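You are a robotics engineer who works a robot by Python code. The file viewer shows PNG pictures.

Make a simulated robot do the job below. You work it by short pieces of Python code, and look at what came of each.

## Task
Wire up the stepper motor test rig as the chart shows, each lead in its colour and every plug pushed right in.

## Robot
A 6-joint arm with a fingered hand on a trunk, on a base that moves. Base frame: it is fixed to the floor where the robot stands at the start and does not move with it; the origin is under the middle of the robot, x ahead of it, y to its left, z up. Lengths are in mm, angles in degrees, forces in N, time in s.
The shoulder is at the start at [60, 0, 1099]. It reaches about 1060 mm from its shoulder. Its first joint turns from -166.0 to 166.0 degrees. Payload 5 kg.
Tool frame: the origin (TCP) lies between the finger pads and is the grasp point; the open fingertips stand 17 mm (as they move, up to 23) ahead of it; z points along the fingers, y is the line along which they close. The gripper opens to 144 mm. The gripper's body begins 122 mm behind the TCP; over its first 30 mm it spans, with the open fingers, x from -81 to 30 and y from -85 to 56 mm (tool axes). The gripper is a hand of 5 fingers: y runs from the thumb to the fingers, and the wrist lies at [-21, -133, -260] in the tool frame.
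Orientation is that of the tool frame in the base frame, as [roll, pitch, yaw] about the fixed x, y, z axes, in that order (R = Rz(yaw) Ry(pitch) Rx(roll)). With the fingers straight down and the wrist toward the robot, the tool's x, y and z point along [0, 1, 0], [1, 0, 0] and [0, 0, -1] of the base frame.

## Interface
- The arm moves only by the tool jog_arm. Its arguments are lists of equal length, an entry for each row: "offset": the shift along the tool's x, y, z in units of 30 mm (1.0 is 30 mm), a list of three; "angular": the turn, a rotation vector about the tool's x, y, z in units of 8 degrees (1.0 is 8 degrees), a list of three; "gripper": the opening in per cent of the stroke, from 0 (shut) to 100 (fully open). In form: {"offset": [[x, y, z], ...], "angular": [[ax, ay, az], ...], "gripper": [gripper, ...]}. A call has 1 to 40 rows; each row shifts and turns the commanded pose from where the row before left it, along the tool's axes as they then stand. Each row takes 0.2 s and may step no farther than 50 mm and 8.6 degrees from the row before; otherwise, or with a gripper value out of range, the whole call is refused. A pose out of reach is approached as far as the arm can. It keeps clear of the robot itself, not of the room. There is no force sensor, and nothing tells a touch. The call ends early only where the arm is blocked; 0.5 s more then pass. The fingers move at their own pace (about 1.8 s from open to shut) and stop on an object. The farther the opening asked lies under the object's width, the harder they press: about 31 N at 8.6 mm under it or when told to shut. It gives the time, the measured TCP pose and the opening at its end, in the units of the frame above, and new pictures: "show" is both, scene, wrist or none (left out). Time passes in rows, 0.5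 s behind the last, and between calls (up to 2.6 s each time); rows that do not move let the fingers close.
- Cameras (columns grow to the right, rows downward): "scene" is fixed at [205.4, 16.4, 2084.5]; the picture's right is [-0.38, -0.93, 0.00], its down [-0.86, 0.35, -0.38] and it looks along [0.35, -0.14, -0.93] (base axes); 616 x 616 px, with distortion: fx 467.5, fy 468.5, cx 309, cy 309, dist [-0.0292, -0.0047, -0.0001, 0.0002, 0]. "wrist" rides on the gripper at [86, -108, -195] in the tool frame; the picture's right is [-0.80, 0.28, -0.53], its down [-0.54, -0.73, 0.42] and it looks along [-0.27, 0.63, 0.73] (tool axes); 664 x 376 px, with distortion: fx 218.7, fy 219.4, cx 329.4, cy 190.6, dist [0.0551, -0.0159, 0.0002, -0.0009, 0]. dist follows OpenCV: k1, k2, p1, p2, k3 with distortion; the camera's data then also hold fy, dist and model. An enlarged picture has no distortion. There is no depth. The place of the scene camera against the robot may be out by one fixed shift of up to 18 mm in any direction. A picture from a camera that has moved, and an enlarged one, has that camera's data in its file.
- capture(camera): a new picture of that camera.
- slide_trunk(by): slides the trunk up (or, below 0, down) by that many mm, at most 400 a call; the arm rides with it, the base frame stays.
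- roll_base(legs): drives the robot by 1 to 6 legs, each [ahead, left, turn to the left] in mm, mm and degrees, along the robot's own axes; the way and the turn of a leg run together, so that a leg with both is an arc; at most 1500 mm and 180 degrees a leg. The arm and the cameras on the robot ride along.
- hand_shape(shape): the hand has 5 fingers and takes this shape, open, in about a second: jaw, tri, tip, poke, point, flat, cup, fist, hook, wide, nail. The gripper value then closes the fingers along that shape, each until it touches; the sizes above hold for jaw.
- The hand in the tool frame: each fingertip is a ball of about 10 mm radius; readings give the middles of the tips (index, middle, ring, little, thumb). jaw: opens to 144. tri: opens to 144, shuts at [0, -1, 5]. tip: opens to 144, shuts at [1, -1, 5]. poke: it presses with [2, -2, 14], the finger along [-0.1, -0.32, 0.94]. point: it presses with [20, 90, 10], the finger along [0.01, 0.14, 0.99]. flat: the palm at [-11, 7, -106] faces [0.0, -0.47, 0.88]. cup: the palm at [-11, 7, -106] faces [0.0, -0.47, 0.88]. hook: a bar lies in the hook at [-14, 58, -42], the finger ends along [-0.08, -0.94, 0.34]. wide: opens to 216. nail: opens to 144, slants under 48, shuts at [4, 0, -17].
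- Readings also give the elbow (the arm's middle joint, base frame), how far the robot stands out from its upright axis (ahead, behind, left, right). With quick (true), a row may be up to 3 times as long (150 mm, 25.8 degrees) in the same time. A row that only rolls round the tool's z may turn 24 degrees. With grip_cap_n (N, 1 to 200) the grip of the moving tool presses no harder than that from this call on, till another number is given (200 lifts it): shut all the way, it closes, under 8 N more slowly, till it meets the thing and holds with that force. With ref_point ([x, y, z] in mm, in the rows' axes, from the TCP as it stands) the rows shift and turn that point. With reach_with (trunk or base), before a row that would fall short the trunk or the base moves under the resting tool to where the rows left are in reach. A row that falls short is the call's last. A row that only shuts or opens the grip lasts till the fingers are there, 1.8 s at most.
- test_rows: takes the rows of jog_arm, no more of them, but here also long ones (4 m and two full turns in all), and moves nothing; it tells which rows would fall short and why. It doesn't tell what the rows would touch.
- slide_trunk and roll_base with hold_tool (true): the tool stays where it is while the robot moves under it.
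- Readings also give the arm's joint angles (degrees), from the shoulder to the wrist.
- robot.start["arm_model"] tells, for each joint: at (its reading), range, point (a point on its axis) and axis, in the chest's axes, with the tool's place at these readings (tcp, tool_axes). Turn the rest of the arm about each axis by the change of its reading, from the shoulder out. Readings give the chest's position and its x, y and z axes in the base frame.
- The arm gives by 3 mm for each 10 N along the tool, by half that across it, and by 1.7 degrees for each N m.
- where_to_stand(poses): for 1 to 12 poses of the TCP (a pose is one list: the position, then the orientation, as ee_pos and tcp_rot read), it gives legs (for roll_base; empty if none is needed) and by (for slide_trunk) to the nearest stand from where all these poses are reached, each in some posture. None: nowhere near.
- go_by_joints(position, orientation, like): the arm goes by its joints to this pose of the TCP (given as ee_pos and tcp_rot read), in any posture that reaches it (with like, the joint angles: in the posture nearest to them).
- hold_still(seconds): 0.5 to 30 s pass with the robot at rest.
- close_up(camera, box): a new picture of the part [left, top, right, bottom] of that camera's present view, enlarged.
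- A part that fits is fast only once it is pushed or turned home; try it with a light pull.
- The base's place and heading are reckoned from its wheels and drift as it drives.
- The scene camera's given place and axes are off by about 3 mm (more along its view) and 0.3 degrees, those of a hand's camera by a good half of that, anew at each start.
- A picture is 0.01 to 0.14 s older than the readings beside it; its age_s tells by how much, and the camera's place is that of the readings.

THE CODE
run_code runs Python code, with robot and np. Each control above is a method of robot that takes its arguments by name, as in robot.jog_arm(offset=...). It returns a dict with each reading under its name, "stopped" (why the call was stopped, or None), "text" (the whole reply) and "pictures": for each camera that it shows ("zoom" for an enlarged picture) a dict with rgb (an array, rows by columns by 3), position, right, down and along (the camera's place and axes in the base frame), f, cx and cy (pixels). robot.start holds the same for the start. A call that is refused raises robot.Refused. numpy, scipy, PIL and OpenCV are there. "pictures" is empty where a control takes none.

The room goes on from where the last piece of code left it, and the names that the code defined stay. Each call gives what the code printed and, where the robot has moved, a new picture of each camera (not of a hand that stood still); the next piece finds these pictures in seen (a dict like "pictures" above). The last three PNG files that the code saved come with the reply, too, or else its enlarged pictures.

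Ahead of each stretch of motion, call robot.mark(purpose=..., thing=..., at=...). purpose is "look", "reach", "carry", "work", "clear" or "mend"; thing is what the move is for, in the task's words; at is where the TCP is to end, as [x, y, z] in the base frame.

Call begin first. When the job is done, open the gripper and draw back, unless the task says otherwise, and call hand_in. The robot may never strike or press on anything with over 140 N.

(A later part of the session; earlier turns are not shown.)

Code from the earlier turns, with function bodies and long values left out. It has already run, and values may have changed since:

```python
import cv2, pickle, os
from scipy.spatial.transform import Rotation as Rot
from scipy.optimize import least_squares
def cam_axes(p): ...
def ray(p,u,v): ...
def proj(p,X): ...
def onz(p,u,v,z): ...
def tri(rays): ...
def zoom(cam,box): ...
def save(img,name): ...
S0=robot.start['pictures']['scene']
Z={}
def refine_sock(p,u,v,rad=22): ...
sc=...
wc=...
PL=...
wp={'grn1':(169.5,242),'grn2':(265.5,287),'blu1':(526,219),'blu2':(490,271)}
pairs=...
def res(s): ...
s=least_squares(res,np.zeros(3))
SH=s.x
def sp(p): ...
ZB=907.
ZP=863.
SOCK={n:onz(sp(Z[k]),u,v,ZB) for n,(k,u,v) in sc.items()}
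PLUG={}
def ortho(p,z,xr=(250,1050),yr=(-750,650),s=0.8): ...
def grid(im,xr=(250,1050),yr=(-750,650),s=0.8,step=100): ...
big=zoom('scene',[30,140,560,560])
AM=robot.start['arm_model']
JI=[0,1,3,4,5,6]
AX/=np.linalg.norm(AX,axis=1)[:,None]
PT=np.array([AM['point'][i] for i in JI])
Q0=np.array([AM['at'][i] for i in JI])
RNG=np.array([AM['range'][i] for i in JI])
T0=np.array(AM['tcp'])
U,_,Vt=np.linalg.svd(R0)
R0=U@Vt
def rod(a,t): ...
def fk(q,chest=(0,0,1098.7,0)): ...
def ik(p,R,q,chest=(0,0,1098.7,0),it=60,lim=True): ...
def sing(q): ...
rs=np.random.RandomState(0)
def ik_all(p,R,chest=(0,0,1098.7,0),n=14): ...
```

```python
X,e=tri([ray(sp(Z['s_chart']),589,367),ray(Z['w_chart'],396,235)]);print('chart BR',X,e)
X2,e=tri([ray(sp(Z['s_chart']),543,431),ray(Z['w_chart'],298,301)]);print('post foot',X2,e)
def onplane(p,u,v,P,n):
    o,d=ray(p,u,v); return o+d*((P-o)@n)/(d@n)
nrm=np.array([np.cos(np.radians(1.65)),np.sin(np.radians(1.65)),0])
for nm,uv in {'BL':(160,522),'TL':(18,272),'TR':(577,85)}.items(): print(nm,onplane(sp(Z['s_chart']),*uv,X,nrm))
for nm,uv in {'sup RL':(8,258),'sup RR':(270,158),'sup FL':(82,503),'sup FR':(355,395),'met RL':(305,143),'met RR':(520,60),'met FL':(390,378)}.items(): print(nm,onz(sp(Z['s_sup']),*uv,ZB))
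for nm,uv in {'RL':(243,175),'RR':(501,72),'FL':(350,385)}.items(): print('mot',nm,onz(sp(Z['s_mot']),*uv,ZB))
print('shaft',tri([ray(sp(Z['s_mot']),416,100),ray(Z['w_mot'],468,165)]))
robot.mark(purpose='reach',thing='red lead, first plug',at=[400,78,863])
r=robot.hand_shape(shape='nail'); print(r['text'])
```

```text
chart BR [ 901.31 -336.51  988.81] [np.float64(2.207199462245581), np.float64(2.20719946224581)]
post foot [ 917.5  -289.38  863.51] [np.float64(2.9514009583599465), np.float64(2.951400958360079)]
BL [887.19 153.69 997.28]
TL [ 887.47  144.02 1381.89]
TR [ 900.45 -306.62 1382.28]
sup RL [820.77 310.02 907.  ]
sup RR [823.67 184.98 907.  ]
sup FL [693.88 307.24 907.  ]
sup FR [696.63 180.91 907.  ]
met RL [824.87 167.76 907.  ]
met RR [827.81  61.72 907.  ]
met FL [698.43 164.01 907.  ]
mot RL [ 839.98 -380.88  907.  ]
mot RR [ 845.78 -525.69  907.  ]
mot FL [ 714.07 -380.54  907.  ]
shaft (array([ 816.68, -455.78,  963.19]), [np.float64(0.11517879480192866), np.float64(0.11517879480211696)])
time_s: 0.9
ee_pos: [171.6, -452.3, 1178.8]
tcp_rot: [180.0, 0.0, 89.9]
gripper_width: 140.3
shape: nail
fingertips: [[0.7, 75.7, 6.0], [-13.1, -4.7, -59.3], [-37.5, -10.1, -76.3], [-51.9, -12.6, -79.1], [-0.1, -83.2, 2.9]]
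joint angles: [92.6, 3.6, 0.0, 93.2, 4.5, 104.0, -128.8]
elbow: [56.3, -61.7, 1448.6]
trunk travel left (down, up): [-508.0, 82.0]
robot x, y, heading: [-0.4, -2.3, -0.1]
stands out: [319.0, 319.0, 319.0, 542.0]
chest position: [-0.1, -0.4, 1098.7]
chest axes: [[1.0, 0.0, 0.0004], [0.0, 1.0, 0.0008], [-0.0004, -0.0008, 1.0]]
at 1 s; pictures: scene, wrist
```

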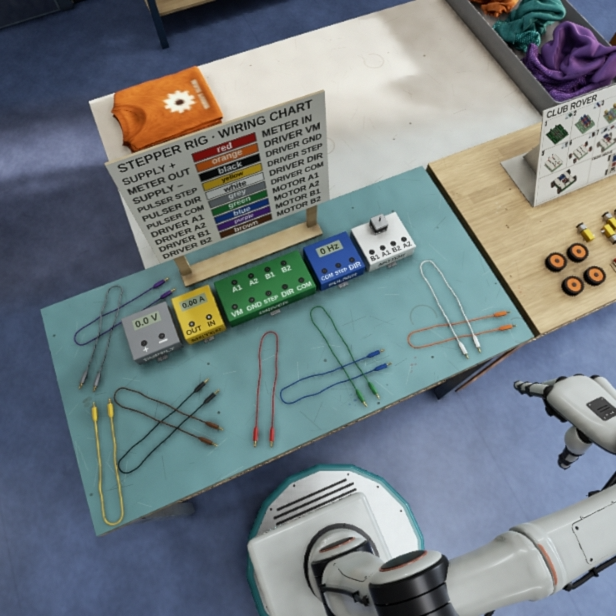

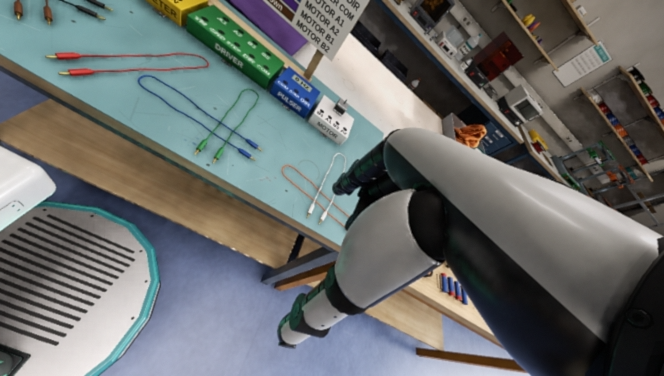

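```python
import time
def RT(psi,t,roll=0):
    ps,tt=np.radians([psi,t]); h=np.array([np.cos(ps),np.sin(ps),0]);Zv=np.array([0,0,1.])
    x=np.cos(tt)*h+np.sin(tt)*Zv; z=np.sin(tt)*h-np.cos(tt)*Zv; R=np.c_[x,np.cross(z,x),z]
    return rod(h,np.radians(roll))@R if roll else R
def show_ik(nm,p,R,chest=(0,0,1098.7,0)):
    s=ik_all(np.array(p,float),R,chest)
    s=[q for q in s if q[2]>0 and abs(q[1])<118 and abs(q[0])<110]
    print(nm,' | '.join(str(np.round(q).astype(int).tolist())+('' if np.all((q>=RNG[:,0])&(q<=RNG[:,1])) else 'X')+' s%.0f'%sing(q) for q in s))
for n,(A,d) in PLUG.items():
    if n[-1]=='2': continue
    g=A-d*31; ps=np.degrees(np.arctan2(d[1],d[0]))
    show_ik(n+' A',g,RT(ps,30)); show_ik(n+' B',g,RT(ps+180,-55))
for n in ['S+','MIN','A1','B2','COM','PDIR','MB1','MA2']:
    for ps in (150,180,210): show_ik(n+' A %d'%ps,SOCK[n]+[0,0,20],RT(ps,-60))
    for ps in (0,45,90): show_ik(n+' B %d'%ps,SOCK[n]+[0,0,20],RT(ps,35))
```

```text
red1 A [14, 25, 123, -112, -76, 98] s136 | [14, 25, 123, 26, 76, -125] s138
red1 B [-12, 48, 90, -55, 132, 59] s88 | [-12, 48, 90, -139, -132, -24] s90
blk1 A [-32, 56, 66, -153, -126, 67] s71 | [-32, 56, 66, -62, 126, 159] s69
blk1 B [-44, 32, 122, -113, 66, 65] s111 | [-44, 32, 122, 103, -66, -79] s111
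brn1 A [-17, 48, 81, -19, 115, -154] s97 | [-17, 48, 81, -123, -115, 103] s92
brn1 B [-43, 49, 87, -80, 117, 43] s98 | [-43, 49, 87, 178, -117, -58]X s106
blu1 A [15, 41, 94, 178, -98, 42]X s108 | [15, 41, 94, -62, 98, 162] s105
blu1 B [17, 21, 144, -158, 59, 87] s88 | [17, 21, 144, 53, -59, -62] s92
grn1 A [34, 43, 91, -24, 111, -161] s107 | [34, 43, 91, -132, -111, 92] s104
grn1 B [6, 40, 106, -79, 102, 53] s122 | [6, 39, 106, 165, -102, -63]X s127
gry1 A [-20, 73, 34, -110, -75, 155] s38 | [-20, 73, 34, 28, 75, -67] s40
gry1 B 
yel1 A [-55, 67, 46, 179, -115, 28]X s54 | [-55, 67, 46, -77, 115, 132] s49
yel1 B [-46, 36, 114, -171, 39, 92]X s76 | [-46, 36, 114, 29, -39, -68] s76
wht1 A 
wht1 B [36, 59, 69, 149, -99, -88] s93 | [36, 59, 69, -92, 99, 31] s85
org1 A 
org1 B [57, 42, 101, 10, -30, -61] s64 | [57, 42, 101, 174, 30, 104]X s64
pur1 A 
pur1 B 
S+ A 150 [-32, 31, 112, 46, -39, -83] s72 | [-32, 31, 112, -154, 39, 76] s72
S+ A 180 [-17, 29, 116, 129, 42, 122] s75 | [-17, 29, 116, -29, -42, -36] s74
S+ A 210 [-5, 38, 100, -71, -67, -6] s105 | [-5, 38, 100, 72, 67, 138] s105
S+ B 0 [-39, 45, 78, 150, -83, 10] s97 | [-39, 45, 78, -77, 83, 142] s93
S+ B 45 [-28, 28, 107, 101, -31, -11] s52 | [-28, 28, 107, -94, 31, 153] s52
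S+ B 90 [-11, 32, 101, 82, 23, -62] s40 | [-11, 32, 101, -87, -23, 130] s40
MIN A 150 [-11, 24, 124, 169, 41, 99]X s77 | [-11, 24, 124, 10, -41, -60] s77
MIN A 180 [6, 28, 118, 99, 55, 129] s89 | [6, 28, 118, -52, -55, -22] s89
MIN A 210 [14, 40, 96, 53, 83, 133] s115 | [14, 40, 96, -80, -83, 0] s112
MIN B 0 [-23, 33, 100, 134, -64, 6] s105 | [-23, 33, 100, -81, 64, 151] s102
MIN B 45 [-8, 22, 117, 63, -16, 6] s28 | [-8, 22, 117, -125, 16, 178]X s28
MIN B 90 [8, 32, 101, 68, 39, -70] s69 | [8, 32, 101, -92, -39, 130] s68
A1 A 150 [2, 31, 112, 147, 36, 115] s70 | [2, 31, 112, -14, -36, -46] s69
A1 A 180 [15, 38, 100, -66, -59, -9] s95 | [15, 38, 100, 83, 59, 140] s95
A1 A 210 [20, 54, 71, -82, -93, 14] s88 | [20, 54, 71, 42, 93, 139] s94
A1 B 0 [-12, 38, 91, -81, 57, 144] s91 | [-12, 38, 91, 129, -57, -6] s93
A1 B 45 [4, 30, 103, -135, 5, -175]X s9 | [4, 30, 103, 48, -5, 7] s9
A1 B 90 [16, 44, 79, -103, -49, 144] s79 | [16, 44, 79, 51, 49, -62] s80
B2 A 150 [18, 35, 106, 118, 41, 131] s72 | [18, 35, 106, -41, -41, -27] s72
B2 A 180 [29, 45, 87, 65, 70, 144] s103 | [29, 45, 87, -76, -70, 2] s101
B2 A 210 [31, 68, 44, -80, -112, 31] s51 | [31, 68, 44, 27, 112, 138] s57
B2 B 0 [2, 37, 93, -83, 44, 143] s74 | [2, 37, 93, 120, -44, -14] s75
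B2 B 45 [19, 35, 96, -90, -10, 137] s17 | [19, 35, 96, 85, 10, -48] s17
B2 B 90 [28, 55, 61, -106, -65, 151] s74 | [28, 55, 61, 39, 65, -64] s76
COM A 150 [24, 29, 116, 114, 48, 127] s80 | [24, 29, 116, -41, -48, -28] s80
COM A 180 [34, 40, 97, -76, -75, -2] s110 | [34, 40, 97, 62, 75, 136] s112
COM A 210 [36, 59, 62, 25, 112, 128] s82 | [36, 59, 62, -82, -112, 21] s73
COM B 0 [6, 28, 107, 110, -40, -7] s68 | [6, 28, 107, -91, 40, 153] s68
COM B 45 [24, 28, 108, 102, 15, -72] s26 | [24, 28, 108, -70, -15, 116] s26
COM B 90 [33, 47, 75, 42, 65, -73] s91 | [33, 47, 76, -103, -65, 142] s89
PDIR A 150 [39, 39, 99, -63, -54, -11] s88 | [39, 39, 99, 89, 54, 141] s88
PDIR A 180 [45, 54, 70, 46, 88, 142] s94 | [45, 54, 70, -82, -88, 14] s89
PDIR A 210 
PDIR B 0 [22, 34, 98, -88, 27, 145] s46 | [22, 34, 98, 105, -27, -22] s46
PDIR B 45 [38, 39, 89, 67, 27, -50] s47 | [38, 39, 89, -100, -27, 143] s47
PDIR B 90 [43, 69, 35, 26, 87, -70] s42 | [43, 69, 35, -103, -87, 161] s39
MB1 A 150 [43, 44, 89, 80, 57, 147] s89 | [43, 44, 89, -70, -57, -3] s89
MB1 A 180 [49, 63, 53, -82, -95, 23] s67 | [49, 63, 53, 40, 95, 146] s73
MB1 A 210 
MB1 B 0 [28, 37, 92, 109, -22, -32] s38 | [28, 37, 92, -82, 22, 137] s38
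MB1 B 45 [42, 45, 79, -107, -33, 152] s56 | [42, 45, 78, 56, 33, -45] s56
MB1 B 90 
MA2 A 150 [50, 56, 68, 67, 63, 157] s84 | [50, 56, 68, -79, -63, 11] s83
MA2 A 180 
MA2 A 210 
MA2 B 0 [36, 46, 77, 130, -18, -61] s33 | [36, 46, 77, -59, 18, 110] s33
MA2 B 45 [48, 59, 54, -117, -45, 167] s60 | [48, 59, 54, 40, 45, -36] s60
MA2 B 90
at 1 s; pictures: none, as the robot has not moved
```

```python
def RofRPY(e): return Rot.from_euler('xyz',e,degrees=True).as_matrix()
def RPY(R): return Rot.from_matrix(R).as_euler('xyz',degrees=True)
class St: pass
st=St(); st.p=np.array(r['ee_pos'],float); st.R=RofRPY(r['tcp_rot']); st.g=100.; st.last=r; LOG=[]
def note(r):
    st.last=r; st.mp=np.array(r['ee_pos'],float); st.mR=RofRPY(r['tcp_rot']); st.q=np.array(r['joint angles'])[JI]
    c=r['chest position']; ax=r['chest axes'][0]; st.chest=(c[0],c[1],c[2],np.degrees(np.arctan2(ax[1],ax[0])))
    LOG.append({k:v for k,v in r.items() if k not in('pictures','text')})
note(r)
def brief(r=None):
    r=r or st.last
    print('t',r['time_s'],'stop',r['stopped'],'pos',r['ee_pos'],'err',st.mp-st.p,'rot err',np.degrees(Rot.from_matrix(st.mR@st.R.T).as_rotvec()),'w',r['gripper_width'],'q',st.q.round().tolist(),'tips',r['fingertips'][0],r['fingertips'][4])
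def mkrows(poses,p=None,R=None):
    p=st.p if p is None else p; R=st.R if R is None else R
    off=[];ang=[];gr=[]
    for (p2,R2,g) in poses:
        off.append((R.T@(p2-p)/30).tolist()); ang.append((np.degrees(Rot.from_matrix(R.T@R2).as_rotvec())/8).tolist()); gr.append(float(g)); p,R=p2,R2
    return dict(offset=off,angular=ang,gripper=gr)
def run(poses,**kw):
    r=None
    for i in range(0,len(poses),40):
        ch=poses[i:i+40]
        r=robot.jog_arm(**mkrows(ch),**kw); note(r)
        st.p,st.R,st.g=np.array(ch[-1][0],float),ch[-1][1],ch[-1][2]
        if r['stopped']:
            print('STOPPED',r['text']); break
    brief(r); return r
def line(p2,R2=None,g=None,v=45,w=8,p=None,R=None,g0=None,n=None):
    p=st.p if p is None else p; R=st.R if R is None else R; g0=st.g if g0 is None else g0
    p2=np.array(p2,float); R2=R if R2 is None else R2; g=g0 if g is None else g
    rv=Rot.from_matrix(R2@R.T).as_rotvec()
    if n is None: n=max(1,int(np.ceil(np.linalg.norm(p2-p)/v)),int(np.ceil(np.degrees(np.linalg.norm(rv))/w)))
    return [(p+(p2-p)*k/n,Rot.from_rotvec(rv*k/n).as_matrix()@R,g) for k in range(1,n+1)]
r=robot.hand_shape(shape='tip'); note(r); brief()
r=run(line([380,-250,1130],RT(110,0),g=17,n=8))
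print(r['fingertips'])
Z['h1']=zoom('wrist',[220,130,440,300])
```

```text
t 1.8 stop None pos [171.7, -452.3, 1178.6] err [ 0.1  0.  -0.2] rot err [ 0.1 -0.   0.1] w 140.3 q [93.0, 4.0, 93.0, 4.0, 104.0, -129.0] tips [0.7, 75.7, 6.0] [-0.1, -83.2, 2.9]
t 4.0 stop None pos [380.3, -253.3, 1130.7] err [ 0.3 -3.3  0.7] rot err [0.28 0.1  0.4 ] w 26.3 q [58.0, -11.0, 115.0, 14.0, 85.0, -114.0] tips [-0.7, 21.6, 5.5] [-0.3, -25.9, 3.6]
[[-0.7, 21.6, 5.5], [-12.0, -5.3, -67.6], [-34.6, -9.9, -78.7], [-51.2, -12.2, -88.1], [-0.3, -25.9, 3.6]]
at 4 s; pictures: scene, wrist, 030_zoom.png
```

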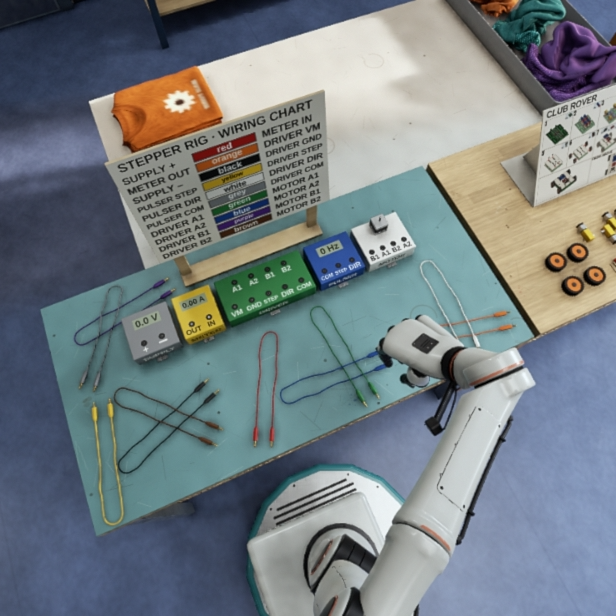

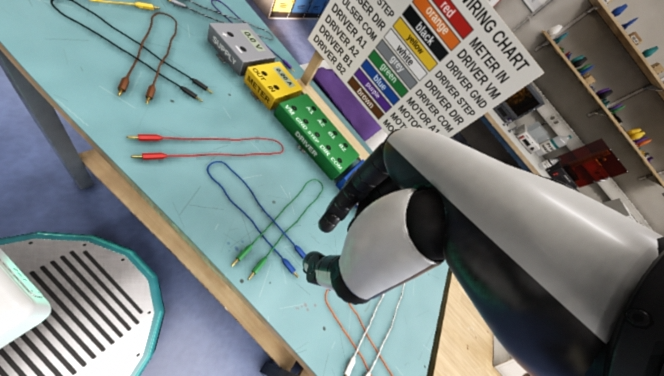

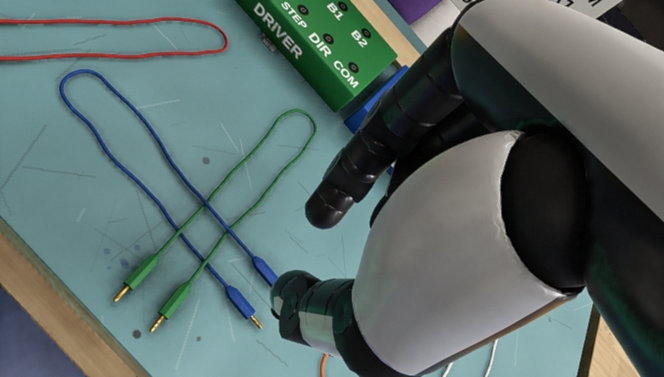

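```python
print(r['text'])
print({a:b for a,b in seen['wrist'].items() if a!='rgb'})
Z['w2_drv']=zoom('wrist',[255,85,385,185])
Z['w2_sup']=zoom('wrist',[195,15,325,110])
Z['w2_red']=zoom('wrist',[100,70,230,170])
for k in ['w2_drv']: print({a:b for a,b in Z[k].items() if a!='rgb'})
```

```text
time_s: 4.0
ee_pos: [380.3, -253.3, 1130.7]
tcp_rot: [-180.0, -0.3, 110.4]
gripper_width: 26.3
shape: tip
fingertips: [[-0.7, 21.6, 5.5], [-12.0, -5.3, -67.6], [-34.6, -9.9, -78.7], [-51.2, -12.2, -88.1], [-0.3, -25.9, 3.6]]
joint angles: [57.6, -11.1, 0.0, 115.3, 13.7, 85.0, -113.5]
elbow: [43.9, 24.2, 1453.5]
joints allow a turn about the tool's z of: [30.0, -50.0]
trunk travel left (down, up): [-508.0, 82.0]
robot x, y, heading: [-0.4, -2.3, -0.1]
stands out: [448.0, 319.0, 319.0, 374.0]
chest position: [-1.5, 0.5, 1098.1]
chest axes: [[1.0, 0.0, -0.0001], [0.0, 1.0, 0.0002], [0.0001, -0.0002, 1.0]]
{'position': array([ 247.7, -209.7, 1325. ]), 'right': array([ 0.54, -0.65,  0.53]), 'down': array([-0.5 , -0.76, -0.42]), 'along': array([ 0.68, -0.03, -0.73]), 'f': 218.7, 'cx': 329.4, 'cy': 190.6, 'fy': 219.4, 'dist': array([ 0.06, -0.02,  0.  , -0.  ,  0.  ]), 'model': 'radial', 'age_s': 0.138}
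{'position': array([ 247.7, -209.7, 1325. ]), 'right': array([ 0.54, -0.65,  0.53]), 'down': array([-0.5 , -0.76, -0.42]), 'along': array([ 0.68, -0.03, -0.73]), 'f': 836.0, 'cx': 367.2, 'cy': 397.7, 'age_s': 0.138}
at 4 s; pictures: 032_zoom.png, 033_zoom.png, 034_zoom.png
```

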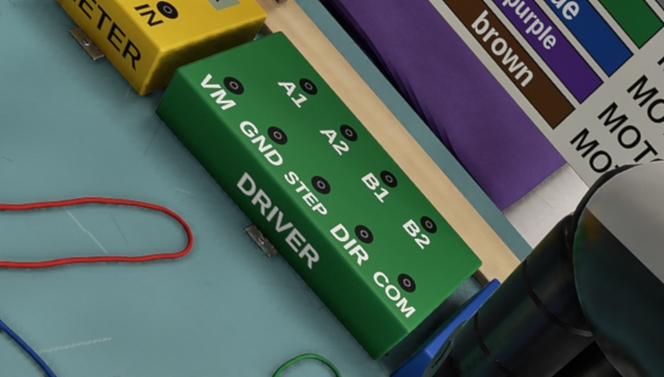

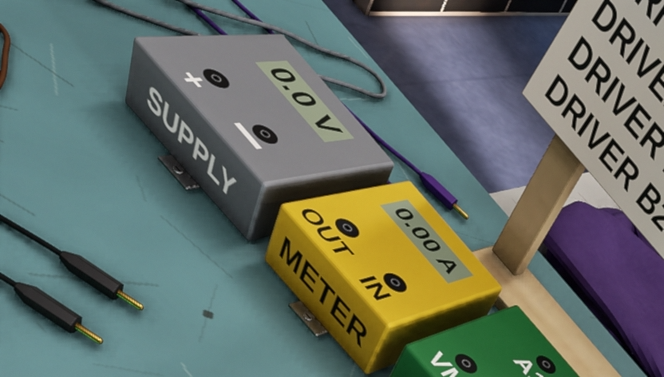

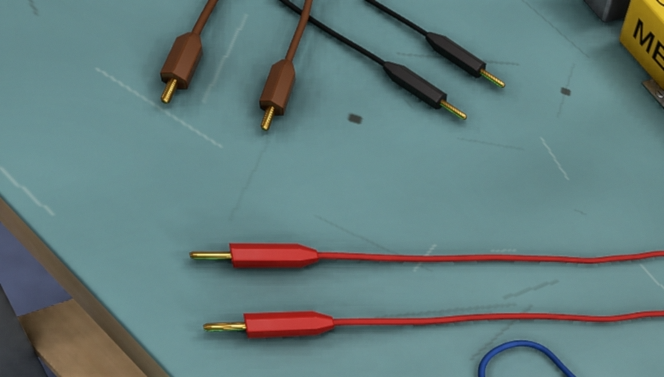

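```python
def patch(p,C,half=20,res=0.2):
    n=int(2*half/res)+1
    vv,uu=np.mgrid[0:n,0:n]
    X=np.c_[(C[0]+half-vv*res).ravel(),(C[1]+half-uu*res).ravel(),np.full(n*n,C[2])]
    uv=proj(p,X).astype(np.float32)
    return cv2.remap(p['rgb'],uv[:,0].reshape(n,n),uv[:,1].reshape(n,n),cv2.INTER_LINEAR,borderValue=(0,0,0))
def find_sock(p,C,search=9,res=0.2,rad=8.3):
    half=search+12
    im=patch(p,C,half,res).astype(np.float32); g=np.log(im.max(2)+15)
    k=int(11/res); yy,xx=np.mgrid[-k:k+1,-k:k+1]*res; rr=np.hypot(xx,yy)
    a=((rr>rad-2.2)&(rr<rad-0.1)).astype(np.float32); b=((rr>rad+0.1)&(rr<rad+2.0)).astype(np.float32)
    g=np.minimum(g,np.median(g)+0.1)
    s=cv2.filter2D(g,-1,b/b.sum()-a/a.sum())
    c=s.shape[0]//2;m=int(search/res); sub=s[c-m:c+m+1,c-m:c+m+1]
    i,j=np.unravel_index(sub.argmax(),sub.shape); sc_=sub.max(); di=dj=0
    if 0<i<2*m and 0<j<2*m:
        di=0.5*(sub[i-1,j]-sub[i+1,j])/(sub[i-1,j]-2*sub[i,j]+sub[i+1,j]); dj=0.5*(sub[i,j-1]-sub[i,j+1])/(sub[i,j-1]-2*sub[i,j]+sub[i,j+1])
    X=np.array([C[0]-(i+di-m)*res,C[1]-(j+dj-m)*res,C[2]])
    return X,float(sc_),proj(p,X)[0]
def inside(p,X,m=15):
    uv=proj(p,X)[0];h,w=p['rgb'].shape[:2]
    return (np.array(X)-p['position'])@p['along']>0 and m<uv[0]<w-m and m<uv[1]<h-m
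def lite(p): return {a:b for a,b in p.items() if a!='rgb'}
OBS=[]
def add_socks(p,view,names=None,pc=None,verbose=True,thr=0.3,search=7):
    pc=pc or p
    for n in names or SOCK:
        if inside(pc,SOCK[n]):
            X,s,uv=find_sock(pc,SOCK[n],search)
            if s>thr: OBS.append((n,view,lite(p),uv))
            if verbose: print(view,n,(X-SOCK[n])[:2],round(s,2),end='; ')
    print()
for k in ['s_sup','s_drv','s_mot']: add_socks(Z[k],'S',pc=sp(Z[k]))
for k in ['w_drv','w_mot']: add_socks(Z[k],'w1')
for k in ['w2_drv','w2_sup']: add_socks(Z[k],'w2')
for n in PL: OBS.append((n,'S',lite(Z[PL[n][0]]),np.array(PL[n][1],float)))
for n in wp: OBS.append((n,'w1',lite(Z['w_plug']),np.array(wp[n],float)))
for n,uv in {'red1':(190,256),'red2':(204,327),'brn2':(164.5,102.5),'brn1':(264.5,130),'blk2':(466.5,119),'blk1':(504,86.5)}.items(): OBS.append((n,'w2',lite(Z['w2_red']),np.array(uv,float)))
for n,uv in {'blk2':(102.5,342),'blk1':(143,307.5),'pur1':(467.5,218)}.items(): OBS.append((n,'w2',lite(Z['w2_sup']),np.array(uv,float)))
for n,uv in {'grn1':(114.5,302),'grn2':(151,333),'blu2':(262,329)}.items(): OBS.append((n,'w2',lite(Z['h1']),np.array(uv,float)))
```

```text
S S+ [ 0.06 -0.01] 0.94; S S- [0.03 0.  ] 0.89; S MOUT [0.05 0.03] 1.15; S MIN [-0.   -0.01] 1.29; 
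S A1 [-0.03 -0.01] 0.99; S A2 [ 0.05 -0.04] 1.01; S B1 [ 0.   -0.03] 1.01; S B2 [-0.06 -0.07] 0.99; S VM [0.03 0.02] 0.84; S GND [-0. -0.] 0.87; S STEP [0.   0.02] 0.87; S DIR [-0.01 -0.05] 0.86; S COM [-0.03 -0.01] 0.84; 
S PCOM [-0.01 -0.04] 0.95; S PSTEP [0.05 0.02] 0.95; S PDIR [-0.02 -0.01] 0.94; S MB1 [0.03 0.02] 1.27; S MA1 [-0.02 -0.  ] 1.26; S MB2 [0.01 0.02] 1.24; S MA2 [-0.03  0.02] 1.24; 
w1 A1 [ 0.67 -0.17] 0.84; w1 A2 [ 0.59 -0.17] 0.85; w1 B1 [ 0.42 -0.12] 0.84; w1 B2 [ 0.28 -0.15] 0.85; w1 VM [0.79 0.06] 0.87; w1 GND [0.64 0.06] 0.87; w1 STEP [0.49 0.08] 0.87; w1 DIR [0.31 0.01] 0.82; w1 COM [0.14 0.04] 0.83; w1 PCOM [-0.16 -0.04] 0.81; 
w1 COM [0.24 0.12] 0.83; w1 PCOM [-0.11  0.09] 0.8; w1 PSTEP [-0.16  0.13] 0.79; w1 PDIR [-0.32  0.06] 0.77; w1 MB1 [-0.48  0.02] 1.09; w1 MA1 [-0.61 -0.05] 1.06; w1 MB2 [-0.71 -0.05] 1.03; w1 MA2 [-0.85 -0.07] 1.02; 
w2 A1 [3.35 1.29] 0.87; w2 A2 [3.12 1.13] 0.85; w2 B1 [2.67 1.02] 0.87; w2 B2 [2.22 0.86] 0.88; w2 VM [3.23 1.62] 0.85; w2 GND [2.86 1.47] 0.84; w2 STEP [2.48 1.38] 0.84; w2 DIR [2.08 1.2 ] 0.84; w2 COM [1.71 1.13] 0.86; w2 PCOM [-0.21  6.14] 0.05; 
w2 S+ [4.83 2.42] 1.07; w2 S- [4.45 2.17] 1.05; w2 MOUT [3.86 1.82] 1.15; w2 MIN [3.44 1.52] 1.25;
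at 4 s; pictures: none, as the robot has not moved
```

```python
def corr(p,dt,dr):
    # dt, dr in the camera's own axes
    q=dict(p); M=cam_axes(p); q['position']=np.array(p['position'],float)+M.T@dt
    M2=(M.T@Rot.from_rotvec(np.radians(dr)).as_matrix()).T
    q['right'],q['down'],q['along']=M2; return q
CAL=dict(S=np.zeros(6),W=np.zeros(6),V={})
TIP={n:PLUG[n][0].copy() for n in PLUG}
VSIG={}
def bundle(vs=(0.6,0.08),verbose=True):
    global ZB,ZP
    views=sorted({o[1] for o in OBS if o[1]!='S'}); pts=sorted({o[0] for o in OBS})
    P0={n:(SOCK[n] if n in SOCK else TIP[n]) for n in pts}
    x0=np.r_[CAL['S'],CAL['W'],ZB,ZP,np.concatenate([CAL['V'].get(v,np.zeros(6)) for v in views]),np.concatenate([P0[n][:2] for n in pts])]
    nv=len(views); pi={n:i for i,n in enumerate(pts)}; issock=np.array([n in SOCK for n in pts])
    groups={}
    for o in OBS: groups.setdefault((o[1],o[2]['f'],o[2]['cx'],o[2]['cy']),[]).append(o)
    G=[(k[0],g[0][2],np.array([pi[o[0]] for o in g]),np.array([o[3] for o in g])) for k,g in groups.items()]
    def f(x,show=False):
        XY=x[14+6*nv:].reshape(-1,2); X=np.c_[XY,np.where(issock,x[12],x[13])]
        out=[x[0:3]/10,x[3:6]/0.3,x[6:9]/1.7,x[9:12]/0.17]
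        for i,v in enumerate(views):
            s=VSIG.get(v,vs); out+=[x[14+6*i:17+6*i]/s[0],x[17+6*i:20+6*i]/s[1]]
        for v,p,idx,uv in G:
            c=x[0:6] if v=='S' else x[6:12]+x[14+6*views.index(v):20+6*views.index(v)]
            q=corr(p,c[:3],c[3:]); e=proj(q,X[idx])-uv
            dist=np.linalg.norm(X[idx]-q['position'],axis=1)
            sg=np.where(issock[idx],0.25+0.05*p['f']/dist,1.2+0.3*p['f']/dist)
            out.append((e/sg[:,None]).ravel())
            if show: print(v,len(idx),'rms px %.2f'%np.sqrt((e**2).mean()),end='; ')
        return np.concatenate(out)
    s=least_squares(f,x0,loss='soft_l1',f_scale=2); x=s.x
    cov=np.linalg.inv(s.jac.T@s.jac); sd=np.sqrt(np.diag(cov))
    CAL['S']=x[:6];CAL['W']=x[6:12];ZB,ZP=x[12:14]
    for i,v in enumerate(views): CAL['V'][v]=x[14+6*i:20+6*i]
    XY=x[14+6*nv:].reshape(-1,2)
    for n in pts: (SOCK if n in SOCK else TIP)[n]=np.r_[XY[pi[n]],ZB if n in SOCK else ZP]
    if verbose:
        f(x,True); print('\nS',x[:6],sd[:6],'\nW',x[6:12],sd[6:12],'\nZB,ZP',x[12:14],sd[12:14],'cost',s.cost)
        for v in views: print(v,CAL['V'][v])
def sp(p): return corr(p,CAL['S'][:3],CAL['S'][3:])
def wpc(p): return corr(p,CAL['W'][:3],CAL['W'][3:])
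bundle()
print(SOCK['S+'],SOCK['MA2'],TIP['red1'],TIP['red2'])
print(np.linalg.norm(SOCK['VM']-SOCK['COM'])/4,np.linalg.norm(SOCK['MB1']-SOCK['MA2'])/3,np.linalg.norm(SOCK['PCOM']-SOCK['PDIR'])/2)
```

```text
S 6 rms px 0.12; S 9 rms px 0.03; S 7 rms px 0.03; w1 10 rms px 0.03; w1 8 rms px 0.05; w2 9 rms px 0.07; w2 7 rms px 0.36; S 2 rms px 0.39; S 4 rms px 0.34; S 4 rms px 0.85; S 4 rms px 0.00; S 4 rms px 0.00; w1 4 rms px 0.68; w2 6 rms px 0.34; w2 3 rms px 0.72; 
S [-0.55 -7.72  0.32 -0.03  0.13  0.11] [3.44 4.78 3.88 0.21 0.17 0.15] 
W [-0.27  0.03 -0.11 -0.07 -0.05 -0.09] [1.66 1.6  1.67 0.11 0.1  0.12] 
ZB,ZP [904.11 859.52] [2.87 2.98] cost 5.4992570045399685
w1 [ 0.04 -0.06 -0.03  0.02  0.01  0.04]
w2 [-0.08  0.07  0.02 -0.04 -0.03 -0.06]
[733.11 273.69 904.11] [ 754.23 -508.81  904.11] [375.96  93.6  859.52] [359.44  55.63 859.52]
49.7110679924035 34.78701509789247 43.148020994427526
at 4 s; pictures: none, as the robot has not moved
```

```python
CPT=np.array([0,-1.5,4.8])
def ikn(p,R,chest,seeds=((0,40,90,-120,-100,90),(0,40,90,-60,-60,0),(0,40,90,-170,-100,40))):
    for s in seeds:
        q=np.array(s,float); q[0]=-np.degrees(np.arctan2(p[1]-chest[1],p[0]-chest[0]-60))+chest[3]
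        q,e=ik(p,R,q,chest,lim=False)
        if e<0.1 and q[4]<0 and q[2]>0: return q
def fmt(q): return '--' if q is None else '%d,%d,%d,%d'%tuple(q[2:])
for n in ['red1','blk2','brn1','blu1','grn1','gry1','yel1','wht2','org1']:
    A,d=PLUG[n]; g=TIP[n]-d*34+[0,0,5]; ps=np.degrees(np.arctan2(d[1],d[0])); R=RT(ps,32)
    print(n,' | '.join('%d: '%y+fmt(ikn(g-R@CPT,R,(0,y,1098.7,0))) for y in (450,300,150,0,-150,-300,-450)))
for n,ps in [('S+',180),('A1',180),('B2',180),('PCOM',180),('MB1',205),('MA2',205)]:
    R=RT(ps,-58); print(n,' | '.join('%d: '%y+fmt(ikn(SOCK[n]+[0,0,18]-R@CPT,R,(0,y,1098.7,0))) for y in (450,300,150,0,-150,-300,-450)))
```

```text
red1 450: 57,-111,-132,119 | 300: 89,-120,-107,105 | 150: 109,-118,-91,101 | 0: 120,-111,-79,101 | -150: 121,-101,-68,104 | -300: 114,-94,-58,109 | -450: 98,-94,-51,120
blk2 450: 101,-200,-85,30 | 300: 102,-187,-93,42 | 150: 94,-172,-104,54 | 0: 76,-156,-120,68 | -150: 42,-126,-153,96 | -300: -- | -450: --
brn1 450: 72,-145,-126,79 | 300: 83,-139,-119,86 | 150: 85,-130,-117,95 | 0: 77,-120,-119,107 | -150: 57,-107,-126,124 | -300: -- | -450: --
blu1 450: -- | 300: 57,-193,-100,19 | 150: 82,-191,-97,32 | 0: 95,-182,-98,45 | -150: 98,-170,-103,57 | -300: 93,-156,-111,70 | -450: 78,-140,-123,85
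grn1 450: -- | 300: -- | 150: 63,-125,-135,101 | 0: 89,-130,-114,95 | -150: 103,-126,-101,96 | -300: 109,-119,-92,100 | -450: 106,-111,-85,107
gry1 450: 39,-101,-106,144 | 300: 51,-103,-91,140 | 150: 48,-105,-82,145 | 0: 17,-107,-83,165 | -150: -- | -300: -- | -450: --
yel1 450: 122,-231,-60,19 | 300: 108,-213,-74,23 | 150: 85,-198,-90,26 | 0: 46,-182,-114,30 | -150: -- | -300: -- | -450: --
wht2 450: -- | 300: -- | 150: -- | 0: -- | -150: 36,-95,-162,133 | -300: 78,-122,-119,104 | -450: 99,-123,-102,100
org1 450: -- | 300: -- | 150: -- | 0: -- | -150: 68,-186,-104,32 | -300: 88,-181,-101,44 | -450: 98,-172,-102,55
S+ 450: 99,-77,-73,-1 | 300: 113,-65,-61,-11 | 150: 118,-49,-50,-22 | 0: 114,-31,-39,-33 | -150: 101,-13,-28,-47 | -300: 79,12,-15,-72 | -450: --
A1 450: -- | 300: 62,-84,-83,19 | 150: 86,-78,-69,4 | 0: 99,-68,-57,-5 | -150: 103,-55,-46,-15 | -300: 98,-42,-34,-24 | -450: 84,-30,-21,-34
B2 450: -- | 300: -- | 150: 61,-84,-83,19 | 0: 86,-78,-69,5 | -150: 98,-68,-57,-5 | -300: 102,-56,-45,-14 | -450: 97,-43,-33,-23
PCOM 450: -- | 300: -- | 150: 54,-84,-94,24 | 0: 86,-81,-79,6 | -150: 104,-72,-67,-5 | -300: 114,-59,-55,-15 | -450: 115,-43,-44,-25
MB1 450: -- | 300: -- | 150: -- | 0: -- | -150: 51,-81,-114,28 | -300: 79,-84,-95,11 | -450: 94,-81,-80,2
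MA2 450: -- | 300: -- | 150: -- | 0: -- | -150: -- | -300: 61,-83,-107,22 | -450: 84,-84,-90,8
at 4 s; pictures: none, as the robot has not moved
```

```python
from scipy.interpolate import PchipInterpolator, CubicSpline
st.psi,st.t=110.,0.
def cur(): return np.r_[st.p+st.R@CPT,st.psi,st.t]
def path(wps,g=None,v=46,w=8.2,start=None,ease=True,cpt=None):
    # waypoints: [x,y,z of the pinch point, psi, t]
    cpt=CPT if cpt is None else cpt
    W=np.array([cur() if start is None else start]+[list(a) for a in wps],float)
    d=np.maximum(np.linalg.norm(np.diff(W[:,:3],axis=0),axis=1)/v,np.linalg.norm(np.diff(W[:,3:],axis=0),axis=1)/w)
    s=np.r_[0,np.cumsum(np.maximum(d,1e-3))]; F=PchipInterpolator(s,W)
    ss=np.linspace(0,s[-1],500); X=F(ss); Rs=np.array([RT(a,b) for a,b in X[:,3:]]); P=X[:,:3]-Rs@cpt
    dr=np.degrees(Rot.from_matrix(Rs[1:]@Rs[:-1].transpose(0,2,1)).magnitude())
    c=np.r_[0,np.cumsum(np.maximum(np.linalg.norm(np.diff(P,axis=0),axis=1)/v,dr/w)+1e-9)]
    L=c[-1]
    if ease and L>2:
        n=int(np.ceil(L+1.0)); wt=np.ones(n); wt[0]=0.55; wt[-1]=0.45
    else:
        n=max(1,int(np.ceil(L))); wt=np.ones(n)
    cc=np.cumsum(wt)/wt.sum()*L
    out=[]
    for k,ci in enumerate(cc):
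        x=F(np.interp(ci,c,ss)) if k<n-1 else W[-1]
        R=RT(x[3],x[4]); out.append((x[:3]-R@cpt,R,st.g if g is None else g))
    return out,W[-1]
def check(poses,q=None,chest=None,verbose=True):
    q=st.q.copy() if q is None else np.array(q,float); chest=chest or st.chest; Q=[];E=[]
    for p,R,g in poses:
        q,e=ik(p,R,q,chest,lim=False); Q.append(q);E.append(e)
    Q=np.array(Q); ok=max(E)<0.5 and np.all(Q>RNG[:,0]+1.5) and np.all(Q<RNG[:,1]-1.5)
    if verbose: print('rows',len(Q),'ok',ok,'maxerr %.1f'%max(E),'min',Q.min(0).round(),'max',Q.max(0).round(),'end',Q[-1].round(),'sing %.0f'%min(sing(q) for q in Q),'maxstep %.0f'%(np.abs(np.diff(Q,axis=0)).max() if len(Q)>1 else 0))
    return ok,Q
def go(wps,g=None,v=46,w=8.2,force=False,ease=True,**kw):
    poses,end=path(wps,g,v,w,ease=ease)
    ok,Q=check(poses,verbose=False)
    if not ok and not force:
        check(poses); raise RuntimeError('path not ok')
    r=run(poses,**kw); st.psi,st.t=end[3],end[4]; return r
def plug_from(n):
    k,a,b,c=PL[n]; A,C=[onz(sp(Z[k]),*q,ZP) for q in (a,c)]; d=(A-C)/np.linalg.norm(A-C); return TIP[n],d
A,d=plug_from('blu1'); G=A-34*d; ps=np.degrees(np.arctan2(d[1],d[0])); print(G,ps)
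wps=[[440,-270,1060,20,8],[G[0],G[1],ZP+50,ps,32]]
poses,end=path(wps); check(poses)
print(robot.test_rows(**mkrows(poses))['text'])
```

```text
[ 483.93 -288.85  859.52] -91.39156282017866
rows 26 ok True maxerr 0.0 min [  13.  -20.   95.  -68.   38. -108.] max [ 57.  36. 130.  18. 104. 159.] end [ 14.  36.  95. -66. 104. 159.] sing 62 maxstep 19
every row is in reach
fingertips at the last pose, as now bent (base frame): [[460.0, -288.0, 909.0], [490.0, -240.0, 964.0], [494.0, -214.0, 962.0], [497.0, -196.0, 961.0], [508.0, -288.0, 910.0]]
at 4 s; pictures: scene, wrist
```

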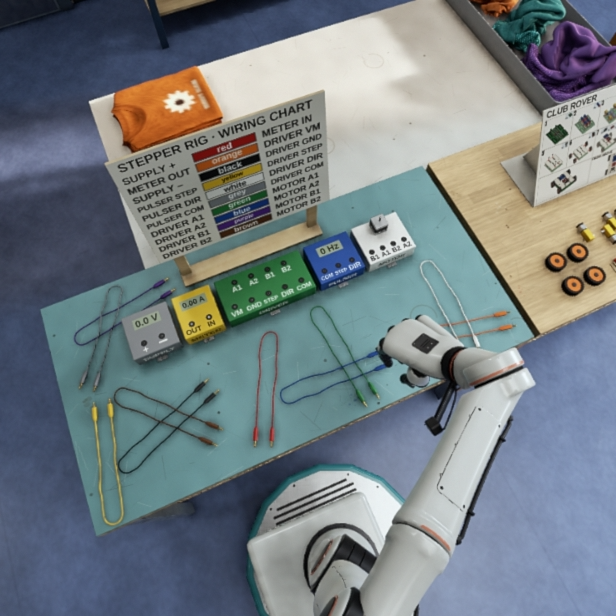

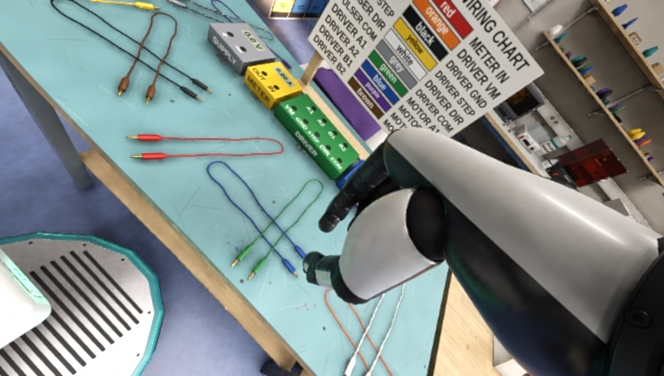

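```python
robot.mark(purpose='reach',thing='blue lead, first plug',at=[float(G[0]),float(G[1]),866])
r=go(wps,g=16)
print(r['text'])
Z['hw']=zoom('wrist',[250,185,390,275])
uv=proj(sp(S0),G)[0]
Z['hs']=zoom('scene',[uv[0]-60,uv[1]-60,uv[0]+60,uv[1]+60])
```

```text
t 10.4 stop None pos [483.1, -285.2, 913.7] err [0.61 1.07 0.1 ] rot err [-0.19  0.26  0.13] w 24.4 q [13.0, 36.0, 95.0, -66.0, 105.0, 159.0] tips [1.0, 21.2, 4.5] [-0.5, -22.6, 3.6]
time_s: 10.4
ee_pos: [483.1, -285.2, 913.7]
tcp_rot: [179.7, -32.2, -91.1]
gripper_width: 24.4
shape: tip
fingertips: [[1.0, 21.2, 4.5], [-11.8, -5.1, -66.9], [-35.1, -9.6, -78.7], [-51.4, -12.9, -87.3], [-0.5, -22.6, 3.6]]
joint angles: [13.3, 35.9, 0.0, 95.0, -65.7, 104.6, 159.4]
elbow: [293.1, -54.4, 1362.4]
joints allow a turn about the tool's z of: [20.0, -180.0]
trunk travel left (down, up): [-508.0, 82.0]
robot x, y, heading: [-0.4, -2.3, -0.1]
stands out: [684.0, 319.0, 319.0, 319.0]
chest position: [1.5, -1.0, 1098.2]
chest axes: [[1.0, 0.0, -0.0011], [0.0, 1.0, 0.0001], [0.0011, -0.0001, 1.0]]
at 10 s; pictures: scene, wrist, 038_zoom.png, 039_zoom.png
```

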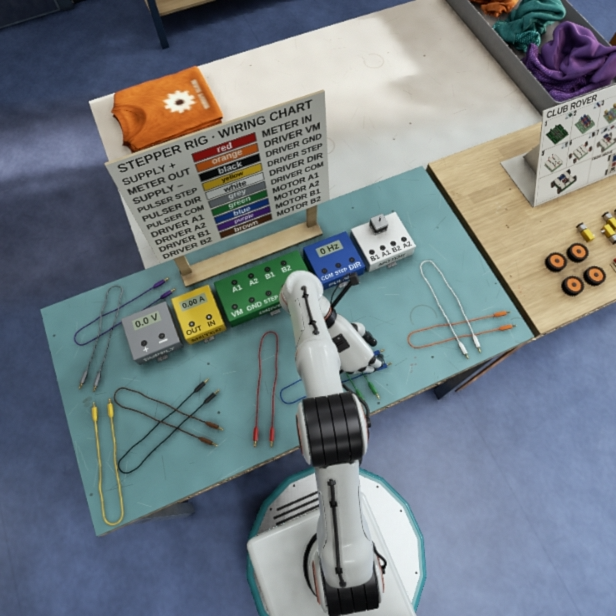

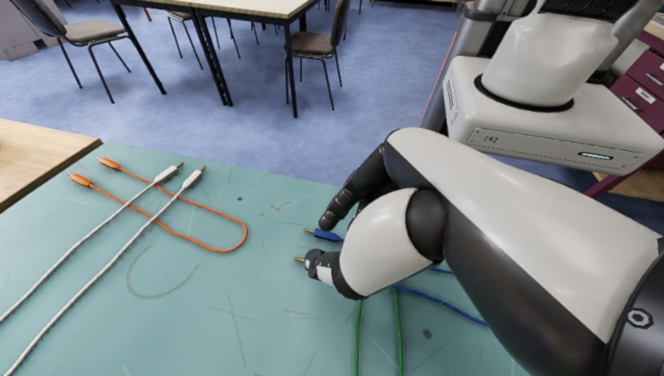

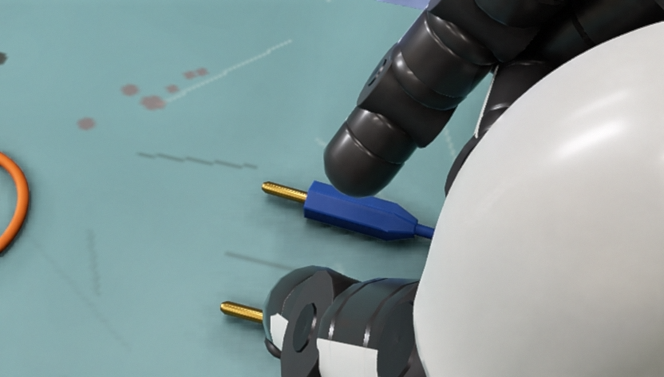

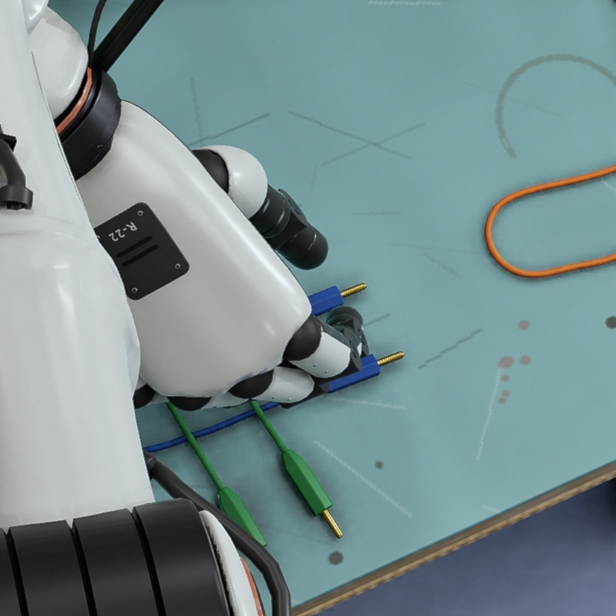

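```python
Z['w3_wo']=zoom('wrist',[60,130,220,220])
for n in ['blu1','blu2']: print(n,proj(wpc(Z['hw']),TIP[n]))
for n in ['wht1','wht2','org1','org2']: print(n,proj(wpc(Z['w3_wo']),TIP[n]))
```

```text
blu1 [[233.74 274.17]]
blu2 [[272.48 159.88]]
wht1 [[605.48 134.4 ]]
wht2 [[517.96 119.89]]
org1 [[ 73.3  165.01]]
org2 [[182.1  102.52]]
at 10 s; pictures: 041_zoom.png
```

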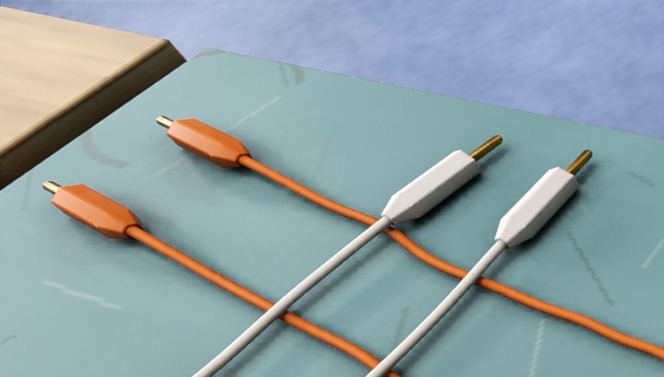

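```python
for n,uv in {'blu1':(220.5,307),'blu2':(262,186.5)}.items(): OBS.append((n,'w3',lite(Z['hw']),np.array(uv,float)))
for n,uv in {'wht1':(591.5,151.5),'wht2':(501.5,137.5),'org1':(43.5,185),'org2':(157,119.5)}.items(): OBS.append((n,'w3',lite(Z['w3_wo']),np.array(uv,float)))
bundle(vs=(1.0,0.2))
print(SOCK['S+'],SOCK['MA2'],TIP['blu1'],TIP['blu2'])
print(np.linalg.norm(SOCK['VM']-SOCK['COM'])/4,np.linalg.norm(SOCK['MB1']-SOCK['MA2'])/3,np.linalg.norm(SOCK['PCOM']-SOCK['PDIR'])/2)
def draw(p,pts,pc=None,name='d.png',rad=None):
    pc=pc or p; im=p['rgb'].copy()
    for i,X in enumerate(pts):
        u,v=proj(pc,X)[0]
        cv2.drawMarker(im,(int(round(u)),int(round(v))),(255,0,255),cv2.MARKER_CROSS,9,1)
        if rad and rad[i]: cv2.circle(im,(int(round(u)),int(round(v))),int(round(rad[i]*p['f']/((np.array(X)-pc['position'])@pc['along']))),(255,255,0),1)
    if name: save(im,name)
    return im
tips=[st.mp+st.mR@np.array(t) for t in r['fingertips']]
draw(Z['hs'],tips,sp(Z['hs']),'d1.png',[10]*5); draw(Z['hw'],tips,wpc(Z['hw']),'d2.png',[10]*5)
```

```text
S 6 rms px 0.13; S 9 rms px 0.03; S 7 rms px 0.03; w1 10 rms px 0.04; w1 8 rms px 0.06; w2 9 rms px 0.08; w2 7 rms px 0.39; S 2 rms px 0.30; S 4 rms px 0.34; S 4 rms px 0.96; S 4 rms px 0.00; S 4 rms px 0.49; w1 4 rms px 0.59; w2 6 rms px 0.31; w2 3 rms px 0.81; w3 2 rms px 0.39; w3 4 rms px 0.36; 
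S [-2.89 -8.96 -3.2   0.1   0.07  0.02] [3.61 4.65 4.09 0.21 0.17 0.15] 
W [ 0.65 -1.49  1.89  0.01  0.   -0.11] [1.06 1.48 1.67 0.12 0.12 0.13] 
ZB,ZP [901.51 856.39] [2.97 2.96] cost 7.632907819946224
w1 [ 0.07  0.11 -0.25  0.03 -0.03  0.01]
w2 [ 0.16 -0.37  0.43 -0.04 -0.06 -0.11]
w3 [-0.01 -0.22  0.4   0.02  0.09 -0.05]
[739.1  278.05 901.51] [ 761.98 -509.42  901.51] [ 489.02 -322.7   856.39] [ 446.76 -324.74  856.39]
50.02543830303941 35.02049216825111 43.43130956041531
at 10 s; pictures: d1.png, d2.png
```

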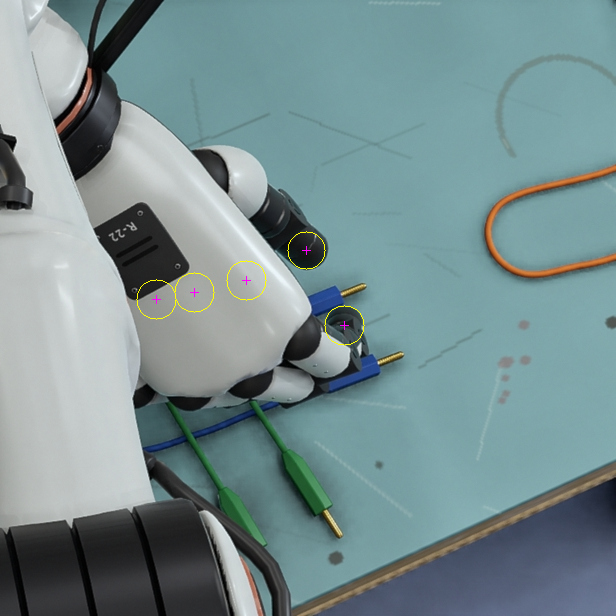

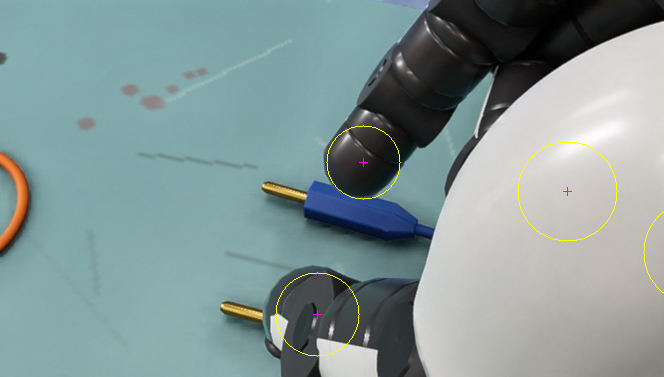

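```python
for a,b in [((325,385),(455,175)),((303,340),(470,-40))]:
    X,e=tri([ray(sp(Z['hs']),*a),ray(wpc(Z['hw']),*b)]); print(st.mR.T@(X-st.mp),e)
A,d=plug_from('blu1'); G=A-34*d; print(G)
r=go([[G[0],G[1],ZP+30,ps,32],[G[0],G[1],ZP+5.5,ps,32]],v=18)
def wz(box=(262,195,382,275)): return zoom('wrist',box)
def sz(X,h=52):
    uv=proj(sp(S0),X)[0]; uv=np.clip(uv,h,616-h); return zoom('scene',[uv[0]-h,uv[1]-h,uv[0]+h,uv[1]+h])
Z['hw']=wz(); Z['hs']=sz(G)
```

```text
[-28.79  40.88  14.33] [np.float64(3.8122072153896576), np.float64(3.8122072153898072)]
[ 12.56  36.06 -66.2 ] [np.float64(10.004540826713606), np.float64(10.004540826713649)]
[ 489.78 -288.71  856.39]
t 11.4 stop None pos [488.8, -286.2, 868.0] err [ 0.46 -0.07  2.04] rot err [-0.3   0.18  0.19] w 24.8 q [13.0, 41.0, 94.0, -64.0, 100.0, 164.0] tips [1.0, 21.2, 4.5] [0.1, -23.2, 4.4]
at 11 s; pictures: scene, wrist, 043_zoom.png, 044_zoom.png
```

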